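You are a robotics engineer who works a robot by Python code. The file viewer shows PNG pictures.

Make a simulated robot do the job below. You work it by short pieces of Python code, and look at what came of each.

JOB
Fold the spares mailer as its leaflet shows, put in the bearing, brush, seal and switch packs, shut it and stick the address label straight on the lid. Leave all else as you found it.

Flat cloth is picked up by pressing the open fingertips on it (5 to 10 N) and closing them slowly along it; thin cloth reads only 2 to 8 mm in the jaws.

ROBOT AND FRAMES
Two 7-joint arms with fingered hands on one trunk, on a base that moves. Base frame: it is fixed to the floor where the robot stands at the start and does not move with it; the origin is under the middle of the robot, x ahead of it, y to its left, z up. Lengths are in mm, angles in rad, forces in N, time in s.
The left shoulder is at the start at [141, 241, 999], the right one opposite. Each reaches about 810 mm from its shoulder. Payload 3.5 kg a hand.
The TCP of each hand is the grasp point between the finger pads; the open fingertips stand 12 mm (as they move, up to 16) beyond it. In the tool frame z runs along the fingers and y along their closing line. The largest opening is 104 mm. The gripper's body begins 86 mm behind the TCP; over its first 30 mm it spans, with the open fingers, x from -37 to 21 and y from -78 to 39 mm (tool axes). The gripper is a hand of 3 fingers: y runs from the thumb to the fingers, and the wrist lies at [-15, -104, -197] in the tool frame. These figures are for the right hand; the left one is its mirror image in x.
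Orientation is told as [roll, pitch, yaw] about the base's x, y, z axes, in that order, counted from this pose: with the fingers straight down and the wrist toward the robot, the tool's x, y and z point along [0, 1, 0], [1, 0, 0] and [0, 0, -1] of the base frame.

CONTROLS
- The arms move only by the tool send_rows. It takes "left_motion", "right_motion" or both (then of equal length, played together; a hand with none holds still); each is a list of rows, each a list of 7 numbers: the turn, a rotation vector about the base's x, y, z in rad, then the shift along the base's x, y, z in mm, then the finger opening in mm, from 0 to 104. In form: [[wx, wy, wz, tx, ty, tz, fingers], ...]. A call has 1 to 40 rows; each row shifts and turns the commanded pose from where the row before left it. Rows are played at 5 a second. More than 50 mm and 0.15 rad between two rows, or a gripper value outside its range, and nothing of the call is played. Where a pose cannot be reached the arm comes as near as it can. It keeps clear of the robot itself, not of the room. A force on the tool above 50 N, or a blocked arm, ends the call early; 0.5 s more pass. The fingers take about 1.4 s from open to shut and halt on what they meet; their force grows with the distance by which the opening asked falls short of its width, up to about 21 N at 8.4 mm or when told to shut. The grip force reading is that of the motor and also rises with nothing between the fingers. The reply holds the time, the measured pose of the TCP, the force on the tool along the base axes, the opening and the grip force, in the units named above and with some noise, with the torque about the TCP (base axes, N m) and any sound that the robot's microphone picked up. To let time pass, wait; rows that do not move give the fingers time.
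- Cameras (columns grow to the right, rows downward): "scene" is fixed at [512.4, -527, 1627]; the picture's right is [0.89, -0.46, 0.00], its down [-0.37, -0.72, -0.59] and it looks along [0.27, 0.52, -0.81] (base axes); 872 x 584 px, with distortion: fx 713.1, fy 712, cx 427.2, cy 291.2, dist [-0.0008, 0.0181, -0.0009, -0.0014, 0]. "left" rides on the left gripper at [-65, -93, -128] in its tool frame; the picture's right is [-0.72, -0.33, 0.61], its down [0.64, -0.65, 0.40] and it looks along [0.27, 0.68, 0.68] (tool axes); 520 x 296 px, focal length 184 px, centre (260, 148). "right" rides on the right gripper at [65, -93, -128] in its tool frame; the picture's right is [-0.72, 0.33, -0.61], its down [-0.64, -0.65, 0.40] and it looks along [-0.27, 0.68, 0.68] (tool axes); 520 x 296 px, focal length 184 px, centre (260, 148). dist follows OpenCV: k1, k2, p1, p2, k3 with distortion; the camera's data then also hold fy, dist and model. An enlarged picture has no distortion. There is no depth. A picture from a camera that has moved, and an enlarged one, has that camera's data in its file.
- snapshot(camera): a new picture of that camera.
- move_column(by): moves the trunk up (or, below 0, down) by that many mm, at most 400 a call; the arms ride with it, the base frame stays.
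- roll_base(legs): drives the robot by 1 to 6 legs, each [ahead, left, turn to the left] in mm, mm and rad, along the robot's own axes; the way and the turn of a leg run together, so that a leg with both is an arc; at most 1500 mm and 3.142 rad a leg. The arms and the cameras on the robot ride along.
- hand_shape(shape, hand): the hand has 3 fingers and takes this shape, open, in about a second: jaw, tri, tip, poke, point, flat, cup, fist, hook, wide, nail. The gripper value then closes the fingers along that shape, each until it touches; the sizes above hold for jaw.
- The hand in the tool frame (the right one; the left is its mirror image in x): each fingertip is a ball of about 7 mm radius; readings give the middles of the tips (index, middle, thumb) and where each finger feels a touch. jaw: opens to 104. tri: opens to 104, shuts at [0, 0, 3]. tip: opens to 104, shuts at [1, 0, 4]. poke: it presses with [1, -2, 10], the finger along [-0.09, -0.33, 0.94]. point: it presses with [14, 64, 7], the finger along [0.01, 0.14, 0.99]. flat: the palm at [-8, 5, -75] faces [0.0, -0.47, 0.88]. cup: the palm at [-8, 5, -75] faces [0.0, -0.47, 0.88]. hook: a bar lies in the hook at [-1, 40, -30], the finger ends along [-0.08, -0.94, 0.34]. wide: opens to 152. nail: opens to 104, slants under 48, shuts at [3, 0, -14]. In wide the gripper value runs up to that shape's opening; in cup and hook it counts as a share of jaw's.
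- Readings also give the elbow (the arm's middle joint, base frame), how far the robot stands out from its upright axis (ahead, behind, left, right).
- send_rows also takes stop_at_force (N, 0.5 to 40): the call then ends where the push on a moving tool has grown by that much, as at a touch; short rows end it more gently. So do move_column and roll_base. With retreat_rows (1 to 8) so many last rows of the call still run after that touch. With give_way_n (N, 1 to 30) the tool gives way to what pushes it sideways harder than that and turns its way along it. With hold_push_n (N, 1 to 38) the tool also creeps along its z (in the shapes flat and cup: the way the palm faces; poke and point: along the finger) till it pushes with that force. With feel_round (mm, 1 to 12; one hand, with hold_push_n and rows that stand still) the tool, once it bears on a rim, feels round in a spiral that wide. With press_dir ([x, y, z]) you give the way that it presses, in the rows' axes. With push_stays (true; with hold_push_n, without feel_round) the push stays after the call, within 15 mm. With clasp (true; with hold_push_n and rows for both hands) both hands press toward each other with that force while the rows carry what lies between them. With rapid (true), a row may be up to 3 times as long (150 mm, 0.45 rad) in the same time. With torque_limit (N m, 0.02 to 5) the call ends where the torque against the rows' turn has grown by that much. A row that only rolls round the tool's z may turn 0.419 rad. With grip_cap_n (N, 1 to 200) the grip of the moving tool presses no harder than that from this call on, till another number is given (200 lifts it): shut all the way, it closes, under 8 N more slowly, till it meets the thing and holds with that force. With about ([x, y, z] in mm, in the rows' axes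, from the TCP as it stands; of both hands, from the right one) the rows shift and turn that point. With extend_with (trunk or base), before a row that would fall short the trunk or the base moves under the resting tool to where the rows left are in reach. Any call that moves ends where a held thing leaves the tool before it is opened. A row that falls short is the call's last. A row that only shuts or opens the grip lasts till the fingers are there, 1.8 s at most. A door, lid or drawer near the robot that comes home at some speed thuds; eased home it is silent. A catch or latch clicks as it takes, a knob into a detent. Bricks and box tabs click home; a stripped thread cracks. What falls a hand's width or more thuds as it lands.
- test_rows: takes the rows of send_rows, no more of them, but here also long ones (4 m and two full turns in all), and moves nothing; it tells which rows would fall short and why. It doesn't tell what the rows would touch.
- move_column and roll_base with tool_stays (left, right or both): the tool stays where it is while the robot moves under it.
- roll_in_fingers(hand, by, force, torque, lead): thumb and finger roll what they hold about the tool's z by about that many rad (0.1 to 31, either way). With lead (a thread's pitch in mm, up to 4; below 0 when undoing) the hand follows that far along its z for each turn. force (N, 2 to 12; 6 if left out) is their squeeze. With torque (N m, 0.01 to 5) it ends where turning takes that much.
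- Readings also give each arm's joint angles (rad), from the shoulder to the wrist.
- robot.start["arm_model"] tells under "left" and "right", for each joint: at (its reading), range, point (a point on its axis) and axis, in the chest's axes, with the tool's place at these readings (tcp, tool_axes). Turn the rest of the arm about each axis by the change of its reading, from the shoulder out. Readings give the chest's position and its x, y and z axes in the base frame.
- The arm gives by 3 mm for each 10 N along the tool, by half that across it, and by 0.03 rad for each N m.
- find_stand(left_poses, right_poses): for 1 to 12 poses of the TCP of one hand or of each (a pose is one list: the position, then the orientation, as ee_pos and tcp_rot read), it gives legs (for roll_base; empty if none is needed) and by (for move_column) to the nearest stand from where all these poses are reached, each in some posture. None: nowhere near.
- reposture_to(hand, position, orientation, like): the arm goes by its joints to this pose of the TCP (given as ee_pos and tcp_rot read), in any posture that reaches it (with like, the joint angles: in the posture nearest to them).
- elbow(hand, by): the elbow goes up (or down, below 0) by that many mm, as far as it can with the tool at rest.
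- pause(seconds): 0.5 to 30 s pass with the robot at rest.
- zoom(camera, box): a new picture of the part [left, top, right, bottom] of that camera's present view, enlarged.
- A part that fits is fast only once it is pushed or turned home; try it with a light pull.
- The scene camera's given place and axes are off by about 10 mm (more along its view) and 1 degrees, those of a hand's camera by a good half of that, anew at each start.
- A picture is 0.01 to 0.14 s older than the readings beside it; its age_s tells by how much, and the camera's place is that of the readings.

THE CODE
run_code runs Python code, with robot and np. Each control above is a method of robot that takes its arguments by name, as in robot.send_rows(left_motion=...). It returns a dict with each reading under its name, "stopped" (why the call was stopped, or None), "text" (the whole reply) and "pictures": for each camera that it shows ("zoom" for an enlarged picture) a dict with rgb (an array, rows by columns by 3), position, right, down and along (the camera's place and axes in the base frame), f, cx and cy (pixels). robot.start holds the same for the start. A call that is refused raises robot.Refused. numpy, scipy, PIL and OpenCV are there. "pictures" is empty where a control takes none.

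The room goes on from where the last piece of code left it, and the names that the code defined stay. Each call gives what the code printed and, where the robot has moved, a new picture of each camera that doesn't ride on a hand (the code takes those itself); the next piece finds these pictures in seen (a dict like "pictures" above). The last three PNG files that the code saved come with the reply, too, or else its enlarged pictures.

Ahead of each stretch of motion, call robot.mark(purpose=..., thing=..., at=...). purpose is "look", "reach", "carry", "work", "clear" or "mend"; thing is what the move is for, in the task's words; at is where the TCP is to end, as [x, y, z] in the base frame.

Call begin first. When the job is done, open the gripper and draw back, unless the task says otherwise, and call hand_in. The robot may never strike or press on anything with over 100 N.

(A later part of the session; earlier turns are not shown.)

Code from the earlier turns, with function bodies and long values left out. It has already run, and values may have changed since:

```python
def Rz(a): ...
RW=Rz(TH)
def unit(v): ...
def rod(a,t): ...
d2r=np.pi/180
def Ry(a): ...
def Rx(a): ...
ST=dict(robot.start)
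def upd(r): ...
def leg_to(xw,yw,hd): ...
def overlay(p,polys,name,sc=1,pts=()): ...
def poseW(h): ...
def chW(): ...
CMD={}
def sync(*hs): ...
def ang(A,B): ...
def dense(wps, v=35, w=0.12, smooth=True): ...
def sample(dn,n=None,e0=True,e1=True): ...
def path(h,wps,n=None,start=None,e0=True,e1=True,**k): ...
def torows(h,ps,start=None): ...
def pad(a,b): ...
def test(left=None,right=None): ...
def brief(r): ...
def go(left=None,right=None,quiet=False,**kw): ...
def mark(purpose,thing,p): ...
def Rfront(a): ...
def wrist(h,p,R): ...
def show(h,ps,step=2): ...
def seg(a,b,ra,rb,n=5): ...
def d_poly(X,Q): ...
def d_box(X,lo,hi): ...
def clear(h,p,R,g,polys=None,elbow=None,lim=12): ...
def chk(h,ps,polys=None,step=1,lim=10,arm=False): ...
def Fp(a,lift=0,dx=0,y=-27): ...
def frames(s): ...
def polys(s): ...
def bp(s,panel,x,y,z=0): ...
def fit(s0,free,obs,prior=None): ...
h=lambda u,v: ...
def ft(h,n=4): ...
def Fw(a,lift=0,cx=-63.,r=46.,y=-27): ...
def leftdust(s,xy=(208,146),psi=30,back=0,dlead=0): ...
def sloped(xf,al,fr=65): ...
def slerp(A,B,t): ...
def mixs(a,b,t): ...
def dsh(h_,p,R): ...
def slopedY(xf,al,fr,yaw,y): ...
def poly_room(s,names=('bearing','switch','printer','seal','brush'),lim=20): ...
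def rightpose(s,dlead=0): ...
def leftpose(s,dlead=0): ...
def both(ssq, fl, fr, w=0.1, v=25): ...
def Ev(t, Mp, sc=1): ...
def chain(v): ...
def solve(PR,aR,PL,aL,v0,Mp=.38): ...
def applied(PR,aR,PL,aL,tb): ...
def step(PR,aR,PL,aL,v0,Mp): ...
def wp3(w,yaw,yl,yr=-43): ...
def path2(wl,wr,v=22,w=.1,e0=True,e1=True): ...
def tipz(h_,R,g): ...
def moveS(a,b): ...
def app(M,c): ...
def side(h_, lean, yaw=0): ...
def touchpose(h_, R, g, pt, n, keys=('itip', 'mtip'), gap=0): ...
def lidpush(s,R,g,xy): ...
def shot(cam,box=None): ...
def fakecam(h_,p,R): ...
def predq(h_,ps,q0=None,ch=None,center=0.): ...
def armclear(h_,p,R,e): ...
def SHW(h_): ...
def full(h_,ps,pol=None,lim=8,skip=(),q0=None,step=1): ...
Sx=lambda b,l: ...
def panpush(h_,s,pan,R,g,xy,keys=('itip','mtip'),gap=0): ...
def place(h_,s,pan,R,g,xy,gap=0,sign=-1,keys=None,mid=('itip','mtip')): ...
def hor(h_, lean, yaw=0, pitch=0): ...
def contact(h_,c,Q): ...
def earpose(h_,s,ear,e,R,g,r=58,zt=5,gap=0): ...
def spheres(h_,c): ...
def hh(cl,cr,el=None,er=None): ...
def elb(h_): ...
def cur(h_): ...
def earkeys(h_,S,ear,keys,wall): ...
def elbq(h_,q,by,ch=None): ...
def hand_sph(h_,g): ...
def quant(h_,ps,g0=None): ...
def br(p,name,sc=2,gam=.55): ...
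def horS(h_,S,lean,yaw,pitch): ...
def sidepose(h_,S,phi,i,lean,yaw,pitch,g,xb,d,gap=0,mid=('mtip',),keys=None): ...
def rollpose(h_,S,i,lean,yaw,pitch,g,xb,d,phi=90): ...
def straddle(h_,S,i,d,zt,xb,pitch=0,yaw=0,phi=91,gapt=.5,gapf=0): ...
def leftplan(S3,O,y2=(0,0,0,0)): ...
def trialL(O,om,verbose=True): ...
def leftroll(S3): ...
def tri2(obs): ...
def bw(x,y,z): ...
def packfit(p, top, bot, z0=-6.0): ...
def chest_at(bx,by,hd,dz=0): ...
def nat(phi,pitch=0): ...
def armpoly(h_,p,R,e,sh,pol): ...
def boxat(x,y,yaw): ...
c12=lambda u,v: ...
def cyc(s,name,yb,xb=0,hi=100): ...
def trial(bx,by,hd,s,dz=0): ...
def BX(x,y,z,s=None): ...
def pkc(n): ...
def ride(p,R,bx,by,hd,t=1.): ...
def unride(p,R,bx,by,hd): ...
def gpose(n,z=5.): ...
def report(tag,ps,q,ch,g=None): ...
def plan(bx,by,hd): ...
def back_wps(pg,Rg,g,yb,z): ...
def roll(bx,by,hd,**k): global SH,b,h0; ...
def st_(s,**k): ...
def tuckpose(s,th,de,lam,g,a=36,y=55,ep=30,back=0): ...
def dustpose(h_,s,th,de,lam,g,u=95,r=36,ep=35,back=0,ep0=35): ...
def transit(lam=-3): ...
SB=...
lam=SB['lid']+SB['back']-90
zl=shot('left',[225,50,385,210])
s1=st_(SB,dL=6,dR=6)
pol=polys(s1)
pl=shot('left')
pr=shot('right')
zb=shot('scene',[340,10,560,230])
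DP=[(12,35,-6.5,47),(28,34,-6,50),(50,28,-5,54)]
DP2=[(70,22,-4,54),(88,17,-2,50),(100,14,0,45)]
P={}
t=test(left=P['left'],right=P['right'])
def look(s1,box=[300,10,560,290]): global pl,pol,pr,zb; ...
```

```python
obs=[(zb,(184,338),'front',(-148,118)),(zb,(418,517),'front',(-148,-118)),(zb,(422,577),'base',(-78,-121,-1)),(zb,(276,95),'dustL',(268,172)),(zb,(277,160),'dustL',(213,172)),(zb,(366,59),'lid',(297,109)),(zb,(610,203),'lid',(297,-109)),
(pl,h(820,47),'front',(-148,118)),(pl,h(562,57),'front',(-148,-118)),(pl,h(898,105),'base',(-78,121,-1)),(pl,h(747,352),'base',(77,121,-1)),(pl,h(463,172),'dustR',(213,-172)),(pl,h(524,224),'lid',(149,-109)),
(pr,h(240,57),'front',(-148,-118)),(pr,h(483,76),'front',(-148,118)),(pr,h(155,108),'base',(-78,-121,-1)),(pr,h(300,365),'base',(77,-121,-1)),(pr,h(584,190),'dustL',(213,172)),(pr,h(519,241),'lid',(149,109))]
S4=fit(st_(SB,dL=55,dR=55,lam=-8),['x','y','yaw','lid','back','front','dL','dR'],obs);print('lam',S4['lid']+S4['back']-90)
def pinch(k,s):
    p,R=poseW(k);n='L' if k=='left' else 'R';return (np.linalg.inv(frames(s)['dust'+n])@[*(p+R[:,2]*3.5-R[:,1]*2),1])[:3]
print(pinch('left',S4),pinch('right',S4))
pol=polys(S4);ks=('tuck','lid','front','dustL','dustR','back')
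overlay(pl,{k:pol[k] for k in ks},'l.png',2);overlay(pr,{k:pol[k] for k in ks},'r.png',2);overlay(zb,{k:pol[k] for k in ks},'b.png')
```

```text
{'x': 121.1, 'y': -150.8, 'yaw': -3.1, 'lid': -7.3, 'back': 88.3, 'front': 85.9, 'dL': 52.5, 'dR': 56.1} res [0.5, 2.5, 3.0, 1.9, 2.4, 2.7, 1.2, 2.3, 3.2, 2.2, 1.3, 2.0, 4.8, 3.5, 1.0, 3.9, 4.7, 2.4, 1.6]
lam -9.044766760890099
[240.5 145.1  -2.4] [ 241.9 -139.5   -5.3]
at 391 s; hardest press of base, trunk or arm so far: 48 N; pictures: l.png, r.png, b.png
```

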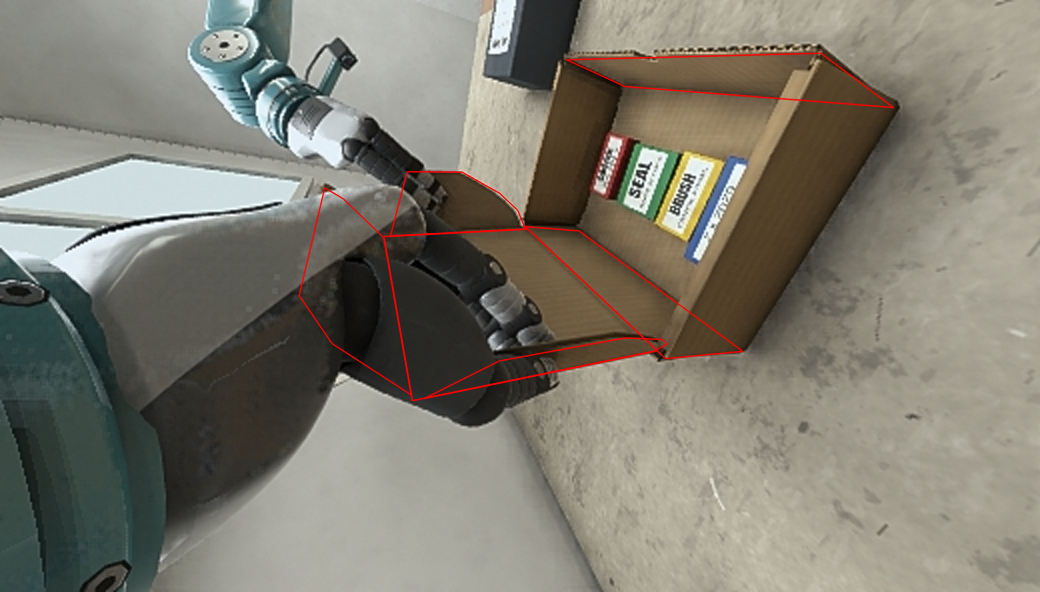

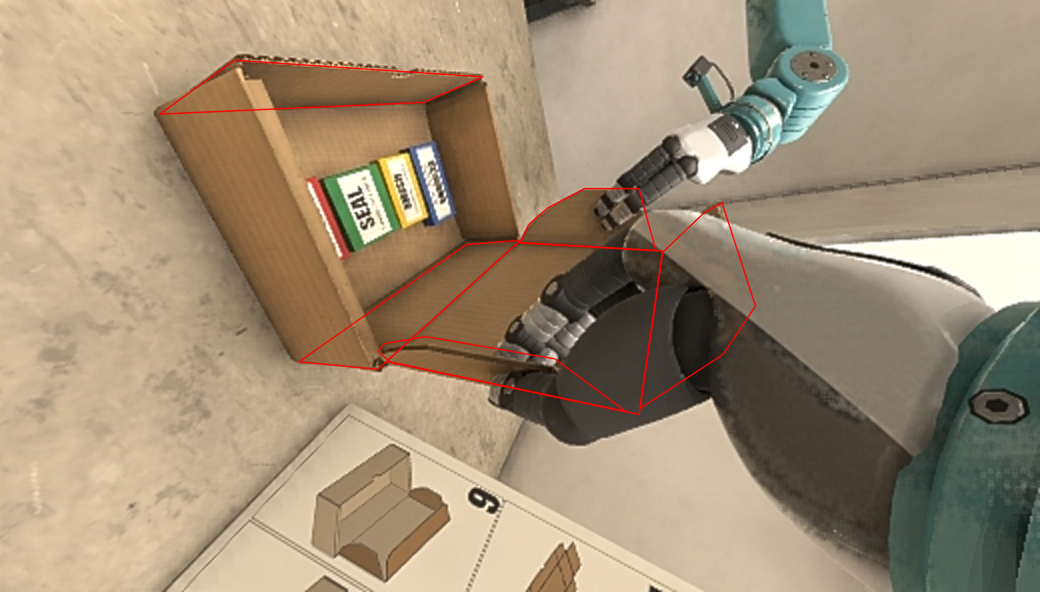

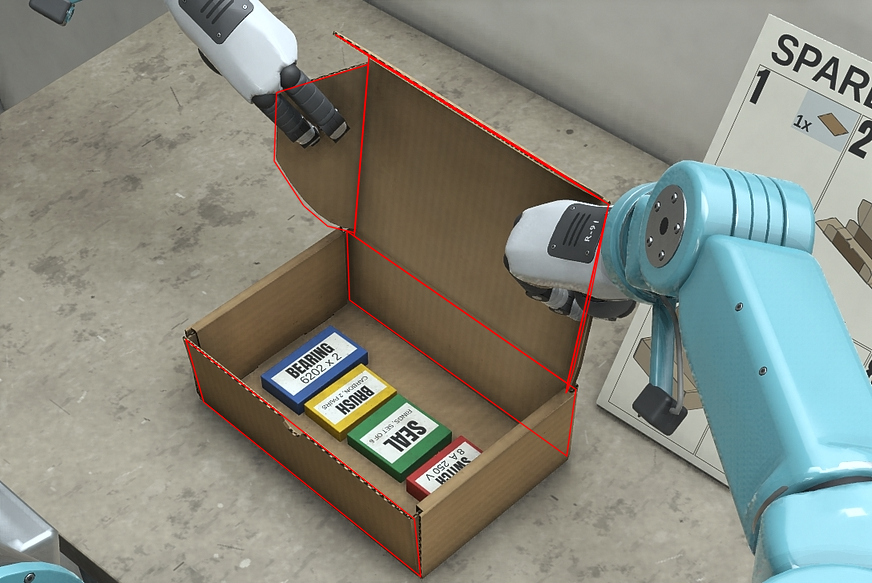

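```python
DP2=[(70,22,-4.5,54),(88,17,-3,50),(100,13,-2,45)]
P={}
for k in('left','right'):
    P[k]=path(k,[dustpose(k,SB,a_,b_,c_,0,ep=e_) for a_,b_,c_,e_ in DP2],v=14,w=.1,n=9)
    of=full(k,P[k],None,12);print([round(float(x_[0][5]),1) for x_ in of],[x_[1].round().tolist() for x_ in of][::4])
t=test(left=P['left'],right=P['right']);assert t.startswith('every'),t
print(hh(P['left'][-1],P['right'][-1],None,None))
r=go(left=P['left'],right=P['right'],stop_at_force=20)
print(ST['left_fingertips'],ST['right_fingertips'])
look(st_(S4,dL=100,dR=100,lam=-5))
```

```text
left 9 rows; arm clearance (248, 'tray') at 0 joint margin 0.36 end elbow [-33. 266. 370.] q [2.0, 0.7, -1.8, 2.2, 0.7, -1.0, 0.4]
[-0.7, -0.7, -0.6, -0.6, -0.7, -0.7, -0.8, -0.9, -1.0] [[-61.0, 305.0, 354.0], [-56.0, 293.0, 382.0], [-33.0, 266.0, 370.0]]
right 9 rows; arm clearance (195, 'leaflet3') at 0 joint margin 0.36 end elbow [ -56. -559.  369.] q [2.0, 0.7, -1.8, 2.2, 0.7, -1.0, 0.4]
[-0.7, -0.7, -0.6, -0.6, -0.7, -0.7, -0.8, -1.0, -1.0] [[-88.0, -598.0, 354.0], [-82.0, -586.0, 380.0], [-56.0, -559.0, 369.0]]
(75, 'index', 'index')
t=393.2 stopped=None
 left: p=[178.6 -52.2 164.7] err=[-1.8  1.2 -0.5] aerr=0.3 F=[0.6 1.4 0. ] T=[-0.036, 0.046, -0.04] w=4.7 g=21.0 elb=[-35. 268. 373.] q=[2.0, 0.7, -1.84, 2.15, 0.71, -0.99, 0.36]
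 right: p=[ 173.3 -253.6  164.8] err=[-0.  -0.4 -0.4] aerr=0.2 F=[-0.2 -0.5  0.4] T=[-0.014, 0.102, 0.02] w=3.0 g=21.1 elb=[ -60. -558.  374.] q=[1.99, 0.69, -1.82, 2.15, 0.71, -1.01, 0.37]
  left_touch: [[-4.4, -1.5, 2.9], [11.4, 2.3, 3.7], [-1.9, -4.0, 1.0]]
  right_touch: [[5.4, -1.8, 3.1], [-13.3, 1.9, 3.2], [1.8, -4.3, 0.6]]
  left joints allow a turn about the tool's z of: [2.967, -1.396]
  right joints allow a turn about the tool's z of: [1.396, -2.967]
  hardest press of base, trunk or arm so far: 48 N
  stops so far: 1
[[-6.0, 3.0, 3.2], [10.6, 8.1, 2.3], [-1.0, -8.8, 2.2]] [[6.6, 3.0, 2.5], [-10.9, 6.0, 1.7], [1.1, -8.3, 2.1]]
at 393 s; hardest press of base, trunk or arm so far: 48 N; pictures: scene, l.png, r.png, b.png
```

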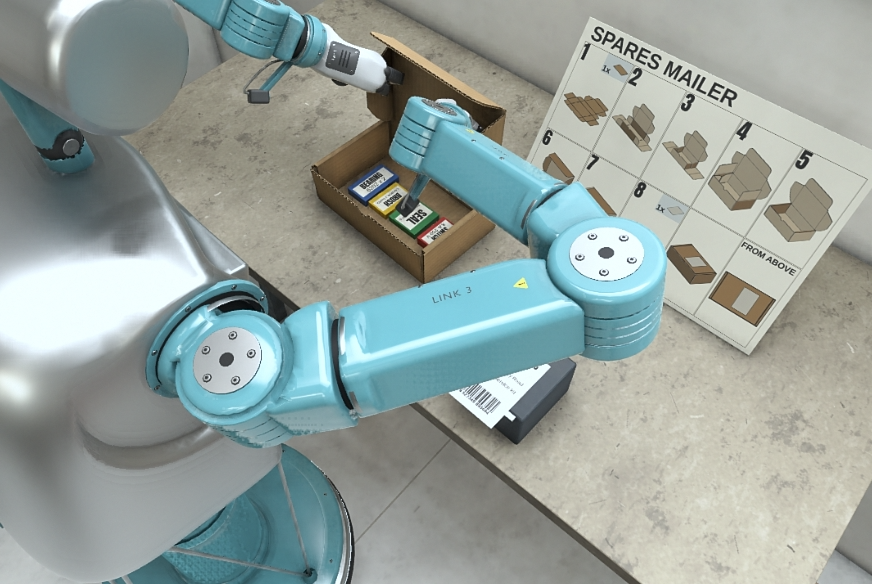

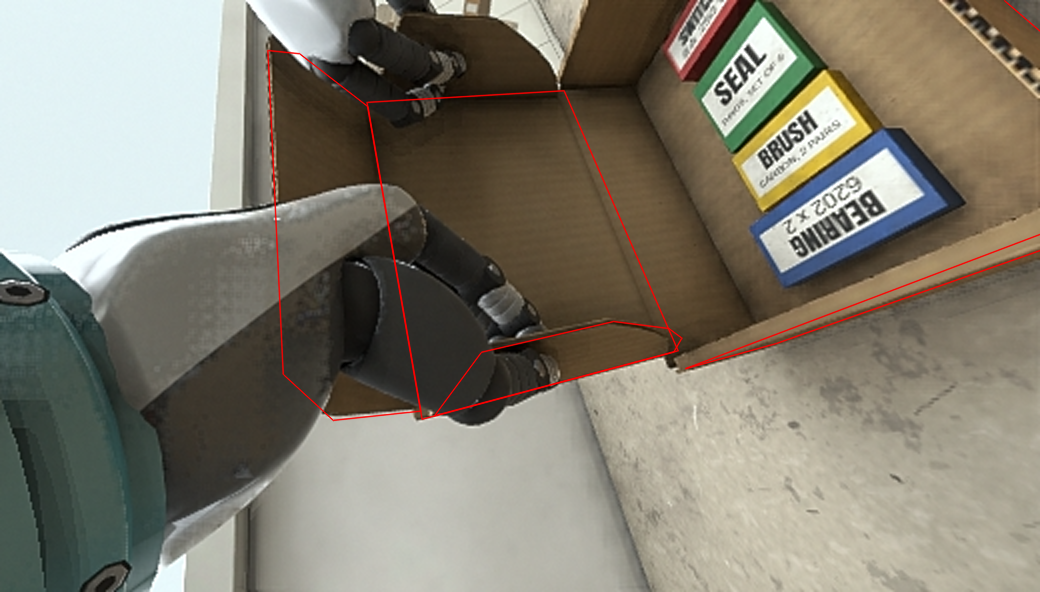

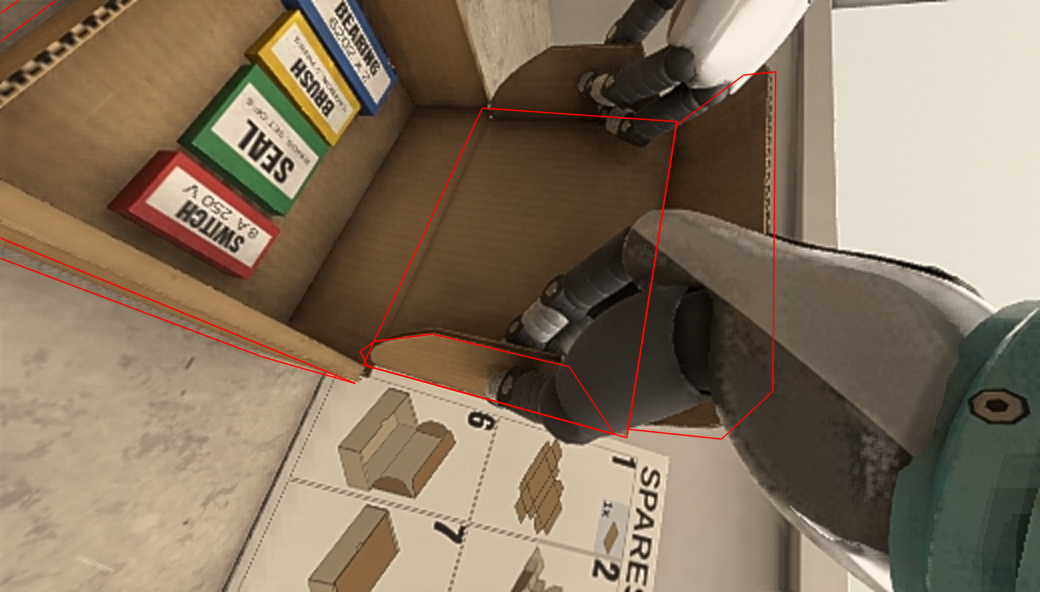

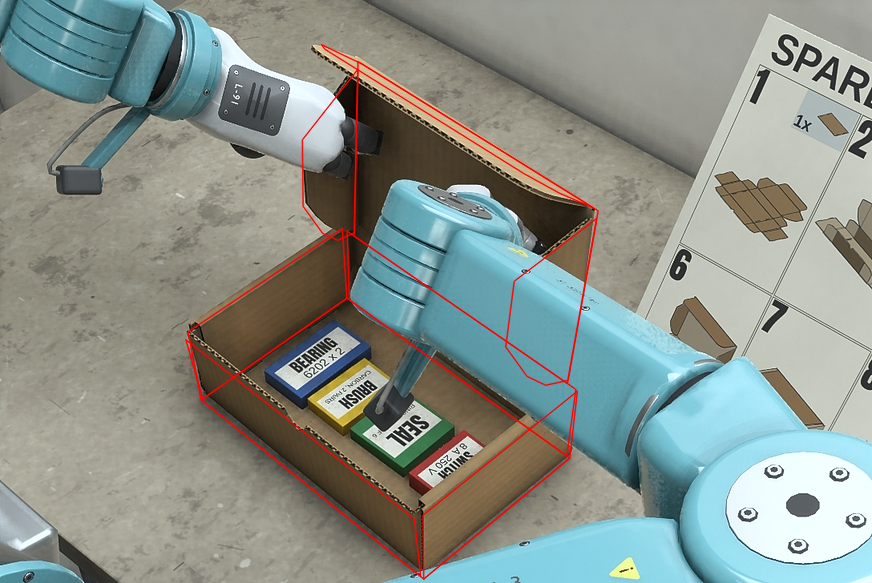

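```python
obs=[(zb,(188,332),'front',(-148,118)),(zb,(418,509),'front',(-148,-118)),(zb,(422,570),'base',(-78,-121,-1)),(zb,(303,141),'dustL',(268,172)),(zb,(305,206),'dustL',(213,172)),(zb,(597,213),'lid',(297,-109)),
(pl,h(490,16),'dustR',(213,-172)),(pl,h(560,88),'lid',(149,-109)),(pl,h(638,88),'base',(75.5,-111.7,1.3)),(pl,h(610,319),'dustL',(213,172)),(pl,h(418,418),'lid',(297,110)),
(pr,h(553,45),'dustL',(213,172)),(pr,h(490,106),'lid',(149,109)),(pr,h(413,105),'base',(75.5,111.7,1.3)),(pr,h(436,330),'dustR',(213,-172)),(pr,h(642,43),'dustL',(268,172))]
S5=fit(st_(S4,dL=100,dR=100,lam=-4),['x','y','yaw','lid','back','dL','dR'],obs,{'back':(87,2)});lam=S5['lid']+S5['back']-90;print('lam',lam,pinch('left',S5),pinch('right',S5))
def hinge(s): F=frames(s)['back'];return (F@[148,0,0,1])[:3],-F[:3,1]
def about(c,H,ax,a): Rr=rod(ax,a*d2r);return (H+Rr@(c[0]-H),Rr@c[1],c[2])
def spin(c,k,a):
    # turn about the closing line through the pinch, wrist going up the lid
    p,R,g=c;P_=p+R[:,2]*3.5;Rn=R@Ry((a if k=='left' else -a)*d2r)
    if wrist(k,p,Rn)[2]<wrist(k,p,R)[2] and a>0: Rn=R@Ry((-a if k=='left' else a)*d2r)
    return (P_-Rn[:,2]*3.5,Rn,g)
H_,ax=hinge(S5);P={}
for k in('left','right'):
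    P[k]=[spin(about(CMD[k],H_,ax,a_),k,9*a_/49) for a_ in np.interp(range(1,12),[0,1,10,11],[0,2.5,46.5,49])]
    of=full(k,P[k],None,30,skip=('table',));print([round(float(x_[0][5]),1) for x_ in of],[dsh(k,a_[0],a_[1]) for a_ in P[k]])
    print(P[k][-1][0],[c_ for c_ in clear(k,*P[k][-1][:2],30,polys(st_(S5,lam=lam+49)),None,25) if not c_[2].startswith('dust')][:8])
print(hh(P['left'][-1],P['right'][-1],None,None),test(left=P['left'],right=P['right']))
```

```text
{'x': 125.7, 'y': -148.8, 'yaw': -3.7, 'lid': -6.0, 'back': 91.1, 'dL': 103.0, 'dR': 99.7} res [0.3, 3.8, 4.3, 2.3, 1.2, 2.3, 3.2, 2.8, 2.4, 0.4, 3.2, 2.8, 5.4, 2.0, 1.4, 1.5]
lam -4.861412467186767 [240.6 145.1  -1.9] [ 241.4 -137.2    0. ]
left 11 rows; arm clearance (81, 'table') at 10 joint margin 0.1 end elbow [-49. 270. 234.] q [1.5, 0.7, -2.1, 2.3, -0.8, -1.4, 0.7]
[-1.0, -1.1, -1.1, -1.2, -1.2, -1.3, -1.3, -1.4, -1.4, -1.4, -1.4] [318, 301, 287, 275, 266, 261, 260, 262, 269, 279, 285]
[115.7 -49.  111.4] [(7, 'middle', 'lid'), (7, 'mtip', 'lid'), (8, 'palm', 'tuck'), (9, 'middle', 'tuck'), (19, 'itip', 'lid')]
right 11 rows; arm clearance (36, 'printer') at 10 joint margin 0.09 end elbow [ -61. -548.  240.] q [1.5, 0.6, -2.1, 2.3, -0.8, -1.5, 0.6]
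[-1.0, -1.1, -1.2, -1.2, -1.3, -1.3, -1.4, -1.4, -1.5, -1.5, -1.5] [318, 301, 287, 275, 266, 261, 259, 261, 266, 275, 281]
[ 106.6 -249.   115.9] [(2, 'mtip', 'lid'), (3, 'middle', 'lid'), (5, 'palm', 'tuck'), (7, 'middle', 'tuck'), (15, 'itip', 'lid'), (22, 'index', 'lid')]
(82, 'index', 'index') every row is in reach
left fingertips at the last pose, as now bent (base frame): [[769.0, 230.0, 893.0], [770.0, 232.0, 910.0], [762.0, 240.0, 894.0]]
right fingertips at the last pose, as now bent (base frame): [[832.0, 50.0, 898.0], [834.0, 48.0, 916.0], [832.0, 37.0, 900.0]]
at 393 s; hardest press of base, trunk or arm so far: 48 N; pictures: scene
```

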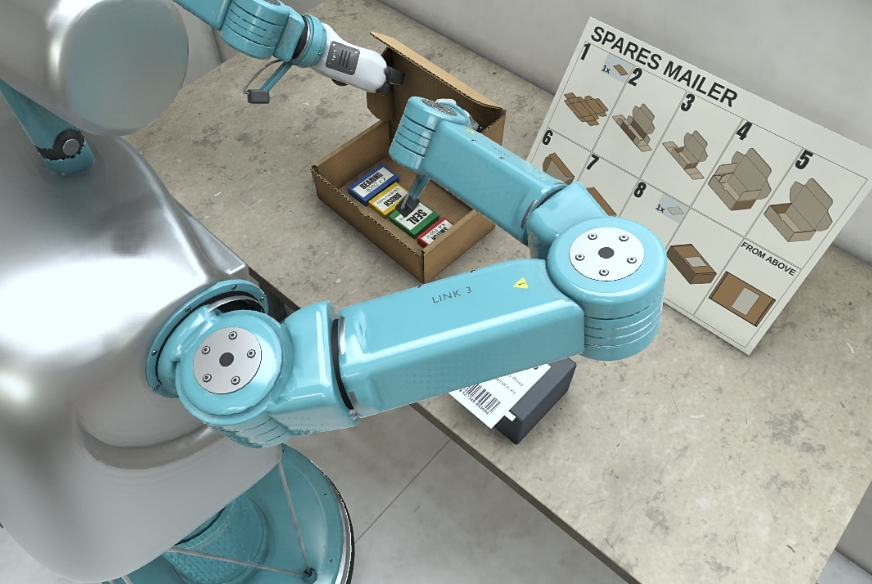

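```python
for k in('left','right'):
    P[k]=[spin(about(CMD[k],H_,ax,a_),k,7*a_/49) for a_ in np.interp(range(1,12),[0,1,10,11],[0,2.5,46.5,49])]
    of=full(k,P[k],None,24,skip=('table',))
mark('work','lid of the mailer',P['left'][-1][0])
r=go(left=P['left'],right=P['right'],stop_at_force=10)
look(st_(S5,lam=lam+49))
```

```text
left 11 rows; arm clearance (75, 'table') at 10 joint margin 0.1 end elbow [-46. 265. 231.] q [1.5, 0.7, -2.1, 2.3, -0.9, -1.5, 0.7]
right 11 rows; arm clearance (31, 'printer') at 10 joint margin 0.1 end elbow [ -59. -543.  237.] q [1.5, 0.6, -2.2, 2.3, -0.8, -1.6, 0.6]
t=397.4 stopped=None
 left: p=[114.2 -47.4 111.3] err=[-1.5  1.7  0. ] aerr=0.4 F=[-0.2 -1.1  2. ] T=[0.089, 0.008, -0.08] w=4.7 g=20.7 elb=[-43. 262. 234.] q=[1.47, 0.68, -2.15, 2.31, -0.86, -1.48, 0.69]
 right: p=[ 105.1 -248.6  117.2] err=[-1.5  0.4  1.4] aerr=0.2 F=[-0.8 -0.6  1.6] T=[-0.048, -0.013, 0.03] w=3.6 g=21.0 elb=[ -57. -541.  235.] q=[1.5, 0.61, -2.16, 2.32, -0.79, -1.57, 0.62]
  left_touch: [[-1.0, -1.2, 2.4], [12.9, 2.0, 3.6], [0.3, -4.3, 1.2]]
  right_touch: [[3.7, -0.1, 2.8], [-10.7, 2.2, 3.5], [0.0, -3.5, 0.7]]
  left joints allow a turn about the tool's z of: [3.491, -3.316]
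  right joints allow a turn about the tool's z of: [2.967, -3.316]
  hardest press of base, trunk or arm so far: 48 N
  stops so far: 1
at 397 s; hardest press of base, trunk or arm so far: 48 N; pictures: scene, l.png, r.png, b.png
```

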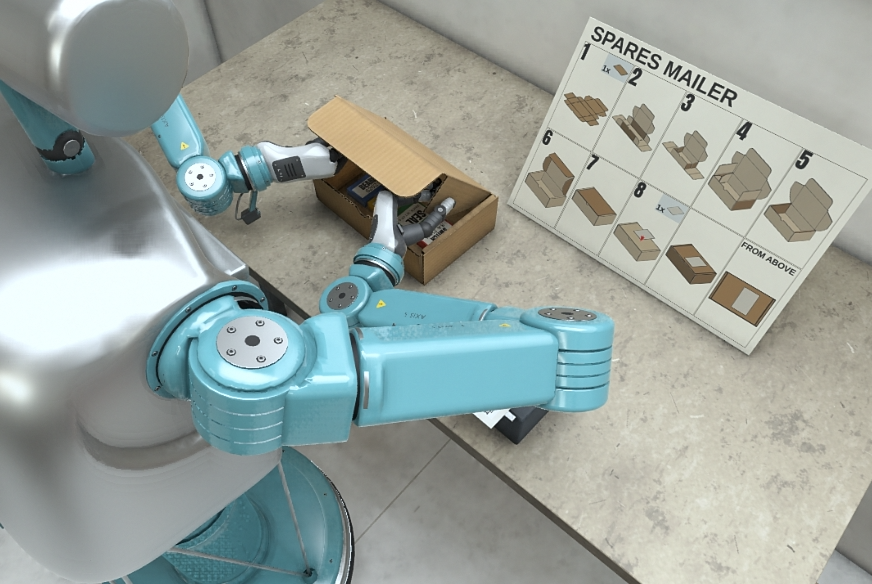

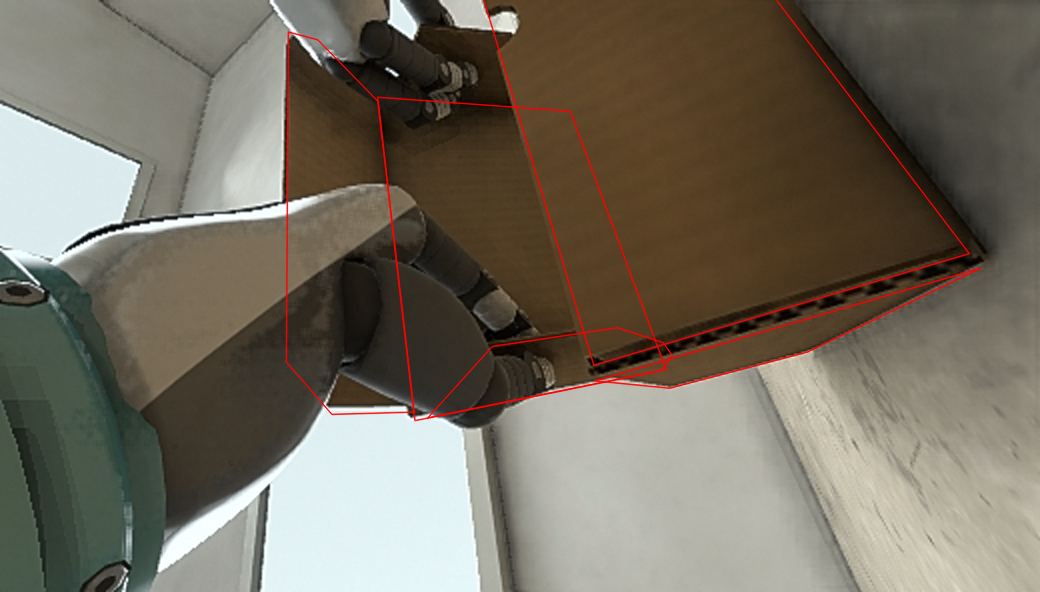

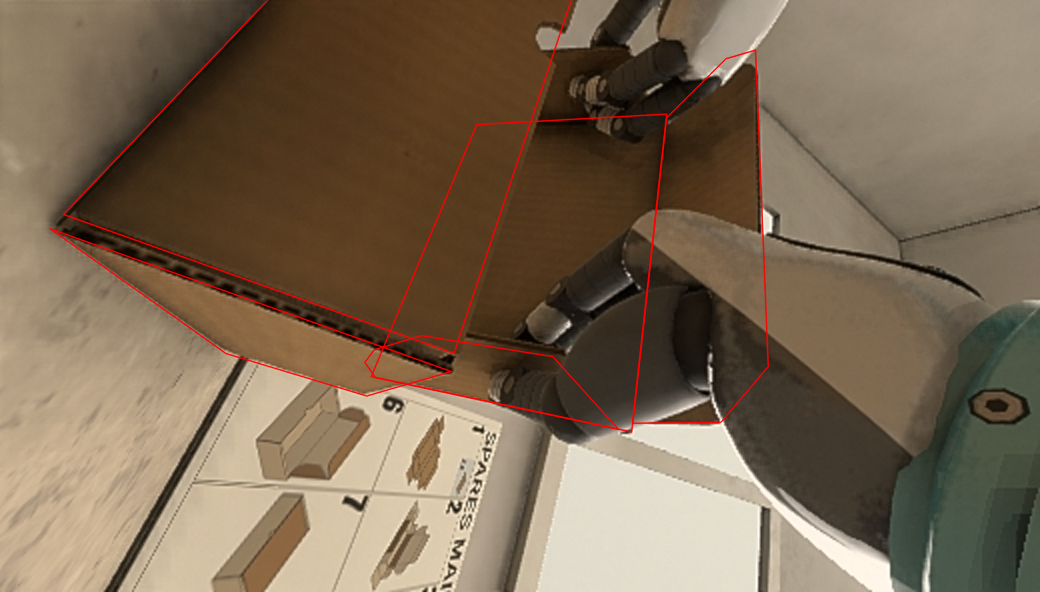

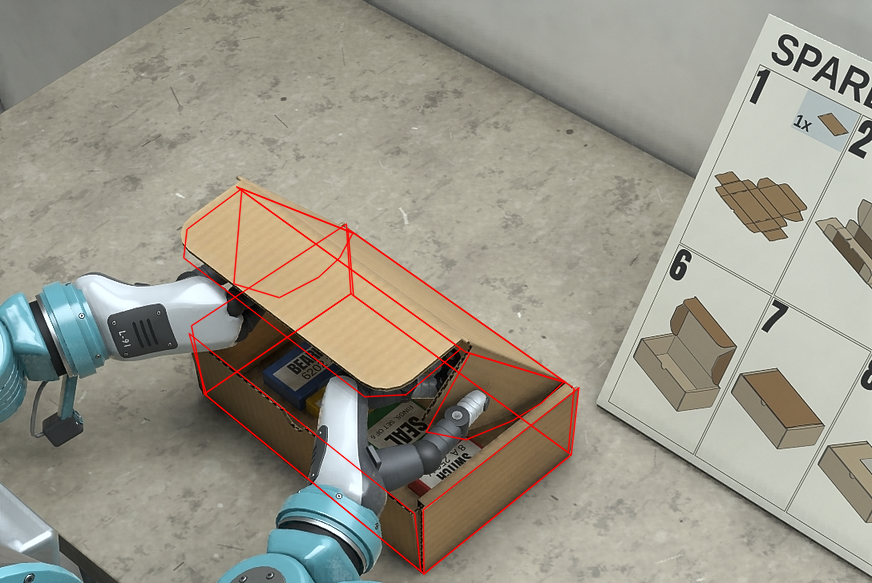

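```python
obs=[(zb,(418,505),'front',(-148,-118)),(zb,(422,570),'base',(-78,-121,-1)),(zb,(237,178),'lid',(297,110)),(zb,(467,343),'lid',(297,-110)),(zb,(570,455),'base',(77,-121,-1)),(zb,(380,391),'tuck',(363,-80)),
(pl,h(410,412),'lid',(297,110)),(pl,h(985,257),'base',(-78,120,-1)),(pl,h(590,362),'front',(-148,118)),(pl,h(420,27),'dustR',(268,-172)),(pl,h(286,200),'tuck',(363,20)),
(pr,h(60,225),'base',(-78,-120,-1)),(pr,h(447,362),'front',(-148,-118)),(pr,h(632,46),'dustL',(268,172))]
S6=fit(st_(S5,lam=42),['x','y','yaw','lid','back','front','tuck','dL','dR'],obs[:10]+obs[11:],{'back':(89,2)});lam=S6['lid']+S6['back']-90;print('lam',lam,pinch('left',S6),pinch('right',S6))
r=upd(robot.pause(seconds=1.5));print(RW.T@r['left_mean force'],RW.T@r['right_mean force'])
look(S6,[300,80,520,290])
```

```text
{'x': 125.1, 'y': -147.7, 'yaw': -2.8, 'lid': 39.4, 'back': 91.6, 'front': 89.0, 'tuck': 75.5, 'dL': 103.5, 'dR': 98.9} res [3.7, 4.1, 0.8, 3.9, 1.3, 6.6, 6.3, 1.5, 1.8, 0.7, 2.0, 0.6, 1.7]
lam 41.017123840164345 [238.4 147.3  -2.4] [ 242.4 -142.6   -0.6]
[-1.1  0.5  3.5] [-0.5 -0.3  0. ]
at 399 s; hardest press of base, trunk or arm so far: 48 N; pictures: scene, l.png, r.png, b.png
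```

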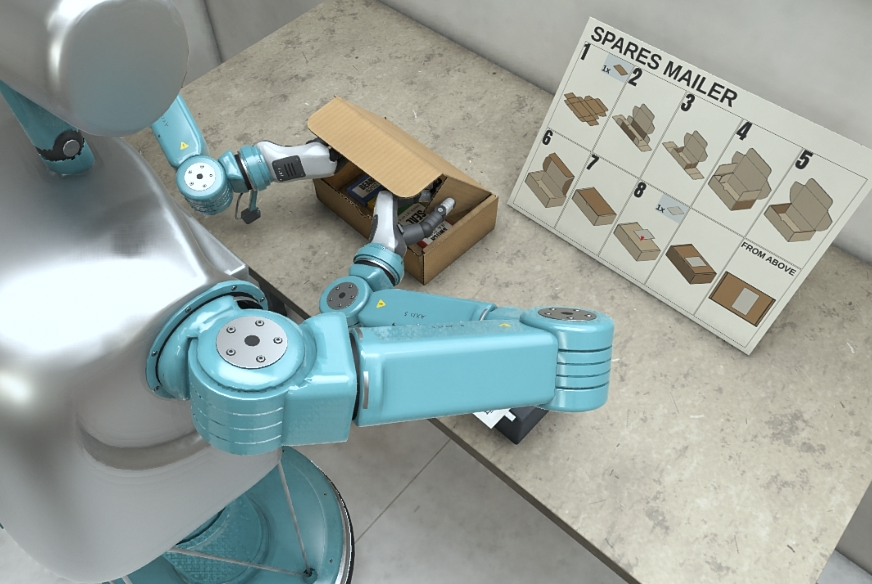

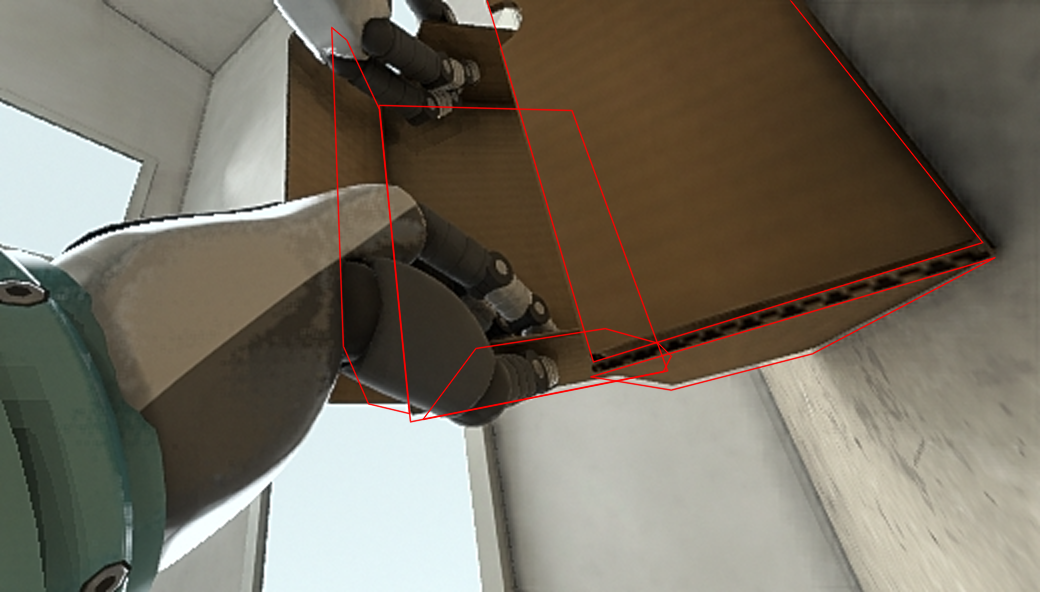

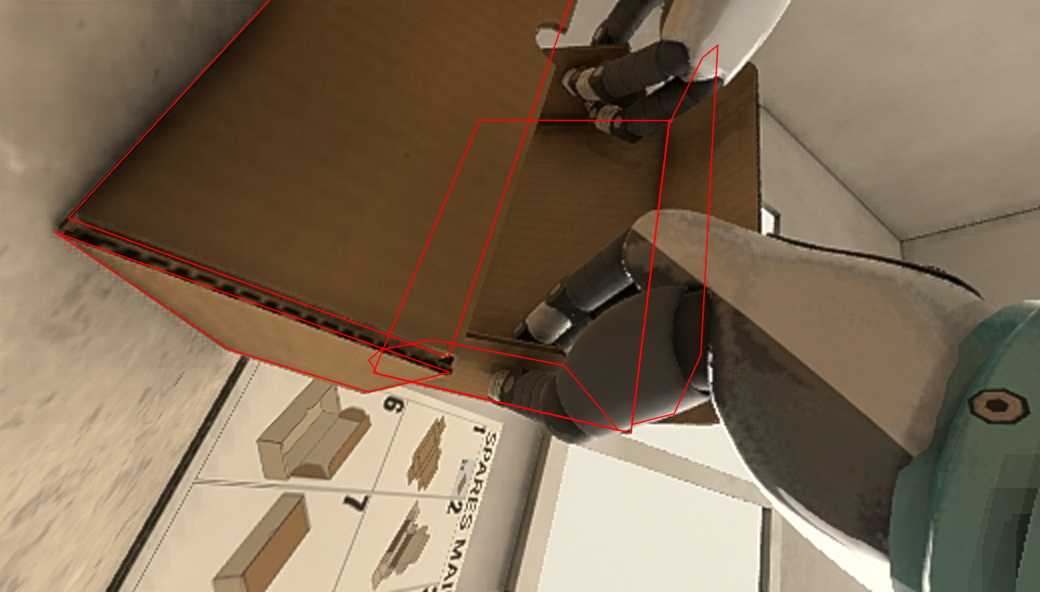

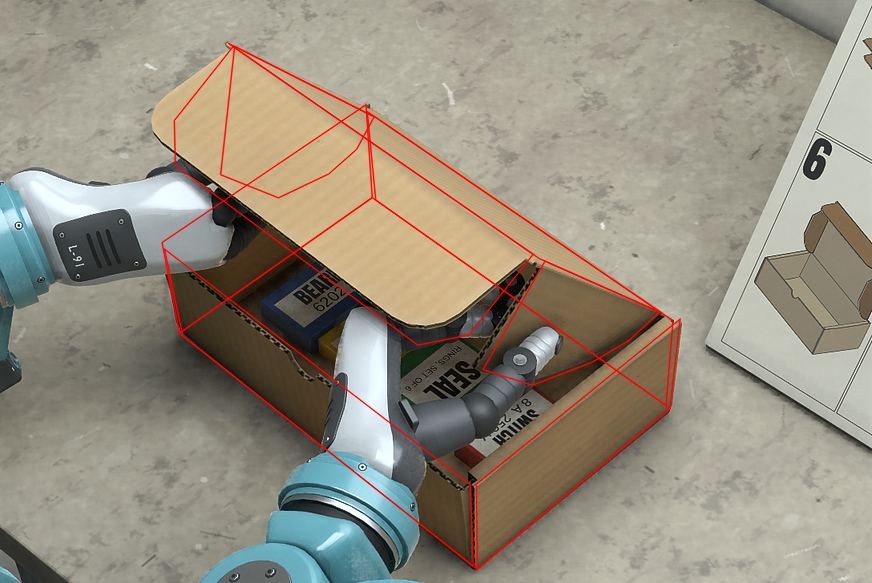

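```python
S6['tuck']=52;pol=polys(S6)
def bpose(s,lam,th,sd=40,a=42,y=0,gF=0,gT=0):
    s1=st_(s,lam=lam,tuck=th);F=bp(s1,'lid',297-sd,y,-8.5-gF);T=bp(s1,'tuck',297+a,y,-9-gT);ey=unit(F-T);ex=frames(s1)['lid'][:3,1]
    R=np.array([ex,ey,np.cross(ex,ey)]).T;return ((F+T)/2-R[:,2]*3.4+ey*.25,R,float(np.linalg.norm(F-T)-14.5))
def apose(s,gap=0,z=60,y=0,g=100,lean=0):
    R=Rz((s['yaw']-2.4)*d2r)@side('right',lean);s1=frames(s)['back'];p=(s1@[77+z+2,y,-1.3-gap,1])[:3]+Rz(s['yaw']*d2r)@[10.6,0,0];p[2]=z
    return (p,R,g)
def outof(k,g=24):
    p,R,_=CMD[k];sg=1 if k=='left' else -1;zt_=R[:,2];Rv=horS(k,S6,22,0,-35)
    return [(p-zt_*2,R,g),(p-zt_*24+[0,sg*2,0],Rz(-sg*6*d2r)@R,g),(p-zt_*50+[0,sg*14,-2],Rz(-sg*20*d2r)@R,g),(BX(-60,sg*160,116,S6),slerp(Rz(-sg*30*d2r)@R,Rv,.25),g)],Rv
B0=bpose(S6,lam,52,gF=.5,gT=5);Bh=bpose(S6,lam,52,gF=16,gT=18);print(B0[0],B0[2],Bh[0],Bh[2],np.degrees(np.arcsin(B0[1][2,1])))
w,Rv=outof('left')
wl=w+[(BX(-40,178,175,S6),slerp(Rv,B0[1],.15),40),(BX(-26,120,222,S6),slerp(Rv,B0[1],.6),62),(B0[0]+[2,25,32],B0[1],B0[2]),(B0[0]+[0,0,12],B0[1],B0[2],16)]
pl_=quant('left',path('left',wl,v=32,w=.13));ol=full('left',pl_+[B0],pol,7,skip=('table',));print([dsh('left',a_[0],a_[1]) for a_ in pl_]);print(np.array([x_[0] for x_ in ol]).round(1)[::3])
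print(min(hh(a_,CMD['right'],x_[1],elb('right')) for a_,x_ in zip(pl_,ol)),test(left=pl_+[B0]))
fb=path('left',[bpose(S6,*x_) for x_ in[(44,75),(47,108),(60,108),(74,106)]],start=B0,v=14);ob=full('left',fb,None,7,q0=ol[-1][0]);print([dsh('left',a_[0],a_[1]) for a_ in fb]);print(np.array([x_[0] for x_ in ob]).round(1)[::3])
A0=apose(S6,2);Ah=apose(S6,16,z=84);print(A0[0],dsh('right',*A0[:2]),contact('right',A0,pol['back']),[c_ for c_ in clear('right',*A0,pol,None,14)],hh(B0,A0,ol[-1][1],None))
w,Rv=outof('right')
wr=w+[(BX(-10,-185,140,S6),Rv,44),(BX(85,-150,140,S6),slerp(Rv,A0[1],.6),76),(BX(112,-50,112,S6),A0[1],100),(*Ah,24),(*A0,12)]
pr_=quant('right',path('right',wr,v=32,w=.13));or_=full('right',pr_,pol,7,skip=('table',));print([dsh('right',a_[0],a_[1]) for a_ in pr_]);print(np.array([x_[0] for x_ in or_]).round(1)[::3])
print(min(hh(B0,a_,ol[-1][1],x_[1]) for a_,x_ in zip(pr_,or_)),test(right=pr_))
```

```text
[  99.1 -146.5  176. ] 69.3616958991312 [ 104.5 -146.7  187.6] 81.78697619071602 -25.454996603001387
left 32 rows; arm clearance (75, 'table') at 0 joint margin 0.0 end elbow [-163.  -36.  567.] q [3.0, -0.4, -2.6, 1.7, 0.5, 0.7, 3.0]
   0 [116. -49. 111.] 7 [(0, 'ttip', 'dustL'), (1, 'mtip', 'dustL'), (3, 'thumb', 'dustL'), (4, 'itip', 'dustL')]
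   1 [114. -49. 111.] 20 [(6, 'ttip', 'dustL')]
   5 [ 68. -28. 116.] 24 [(5, 'itip', 'dustL'), (7, 'mtip', 'dustL')]
   31 [  99. -146.  176.] 69 [(0, 'itip', 'lid'), (0, 'mtip', 'lid'), (5, 'ttip', 'tuck')]
[290, 289, 276, 265, 264, 269, 280, 285, 283, 282, 285, 293, 302, 309, 311, 310, 308, 308, 311, 317, 327, 340, 356, 372, 390, 408, 427, 439, 444, 447, 448]
[[ 1.5  0.7 -2.1  2.3 -0.9 -1.5  0.7]
 [ 1.5  0.8 -2.3  2.4 -1.  -1.3  0.8]
 [ 1.9  1.2 -2.5  2.3 -1.6 -0.7  1.5]
 [ 2.3  1.4 -2.6  2.3 -2.  -0.2  2.4]
 [ 3.   1.1 -2.6  2.5 -2.3 -0.2  3. ]
 [ 3.   0.8 -2.6  2.4 -1.9 -0.2  3. ]
 [ 3.   0.5 -2.6  2.3 -1.   0.1  3. ]
 [ 3.   0.2 -2.6  2.1 -0.4  0.2  3. ]
 [ 3.  -0.1 -2.6  1.9  0.1  0.5  3. ]
 [ 3.  -0.4 -2.6  1.8  0.4  0.8  3. ]
 [ 3.  -0.4 -2.6  1.7  0.5  0.8  3. ]]
(65, 'itip', 'middle') left hand would fall short: row 11, 12, 13, 14, 22, 23, 24, 25, 26, 27, 28 (row 11: joint 3, 7 at its end (1 is at the shoulder); short by 5.0 mm and 0.052 rad; another posture of the arm reaches the last pose; with extend_with the robot looks for a place from which the rows are in reach)
left fingertips at the last pose, as now bent (base frame): [[789.0, 129.0, 960.0], [786.0, 147.0, 958.0], [778.0, 133.0, 964.0]]
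left 12 rows; arm clearance (137, 'table') at 11 joint margin 0.0 end elbow [-41. -42. 437.] q [2.3, -0.4, -2.5, 2.2, 0.7, -1.7, 2.9]
[434, 410, 388, 368, 350, 334, 321, 307, 299, 297, 301, 305]
[[ 3.  -0.4 -2.6  1.8  0.5  0.7  3. ]
 [ 3.  -0.4 -2.6  2.   0.7  0.2  3. ]
 [ 2.9 -0.4 -2.5  2.2  1.  -0.6  2.8]
 [ 2.6 -0.4 -2.4  2.3  0.8 -1.4  3. ]]
[ 214.1 -152.1   60. ] 536 [(0.6, 'index', [212.0, -98.0, 70.0]), (1.4, 'itip', [213.0, -95.0, 56.0])] [(1, 'index', 'back'), (1, 'index', 'lid'), (1, 'itip', 'back'), (2, 'ttip', 'back'), (5, 'thumb', 'back'), (5, 'thumb', 'lid'), (6, 'itip', 'lid'), (6, 'ttip', 'lid')] (31, 'middle', 'palm')
right 25 rows; arm clearance (11, 'label') at 5 joint margin 0.0 end elbow [ -58. -303.  492.] q [2.5, -0.2, -2.6, 1.5, -1.8, -0.6, 3.0]
   0 [ 107. -249.  116.] 7 [(0, 'mtip', 'dustR'), (0, 'ttip', 'dustR'), (2, 'thumb', 'dustR'), (3, 'itip', 'dustR')]
   1 [ 105. -249.  116.] 20 [(7, 'thumb', 'dustR'), (7, 'ttip', 'dustR')]
   5 [  58. -263.  119.] 24 [(2, 'itip', 'dustR'), (5, 'cam', 'printer'), (6, 'mtip', 'dustR'), (6, 'wrist', 'label')]
   6 [  57. -291.  117.] 24 [(-20, 'cam', 'printer'), (-2, 'cam', 'label')]
   7 [  58. -308.  116.] 24 [(-27, 'cam', 'label'), (-22, 'cam', 'printer')]
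   8 [  62. -317.  120.] 30 [(-10, 'cam', 'label'), (-5, 'cam', 'printer')]
   23 [ 217. -152.   65.] 100 [(5, 'itip', 'back'), (6, 'index', 'back'), (6, 'index', 'lid'), (6, 'itip', 'lid')]
   24 [ 214. -152.   60.] 100 [(1, 'index', 'back'), (1, 'index', 'lid'), (1, 'itip', 'back'), (2, 'ttip', 'back')]
[286, 285, 272, 260, 256, 259, 266, 271, 277, 290, 311, 337, 366, 400, 435, 467, 492, 517, 537, 544, 547, 547, 543, 539, 536]
[[ 1.5  0.6 -2.2  2.3 -0.8 -1.6  0.6]
 [ 1.6  0.7 -2.3  2.4 -1.  -1.4  0.7]
 [ 1.9  1.1 -2.6  2.4 -1.4 -0.8  1.3]
 [ 2.3  1.3 -2.6  2.3 -2.2 -0.2  2.5]
 [ 2.8  0.9 -2.6  2.2 -2.4 -0.4  3. ]
 [ 2.7  0.3 -2.6  1.9 -2.1 -0.7  3. ]
 [ 2.7 -0.1 -2.6  1.7 -1.9 -0.8  3. ]
 [ 2.5 -0.2 -2.6  1.5 -1.8 -0.7  3. ]
 [ 2.5 -0.2 -2.6  1.5 -1.8 -0.6  3. ]]
(1, 'cam', 'forearm') right hand would fall short: row 11, 12, 13, 14, 15, 16, 18 (row 11: joint 3, 7 at its end (1 is at the shoulder); short by 7.0 mm and 0.052 rad; another posture of the arm reaches the last pose; with extend_with the robot looks for a place from which the rows are in reach)
right fingertips at the last pose, as now bent (base frame): [[889.0, 177.0, 844.0], [902.0, 183.0, 845.0], [897.0, 167.0, 845.0]]
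at 399 s; hardest press of base, trunk or arm so far: 48 N; pictures: scene
```

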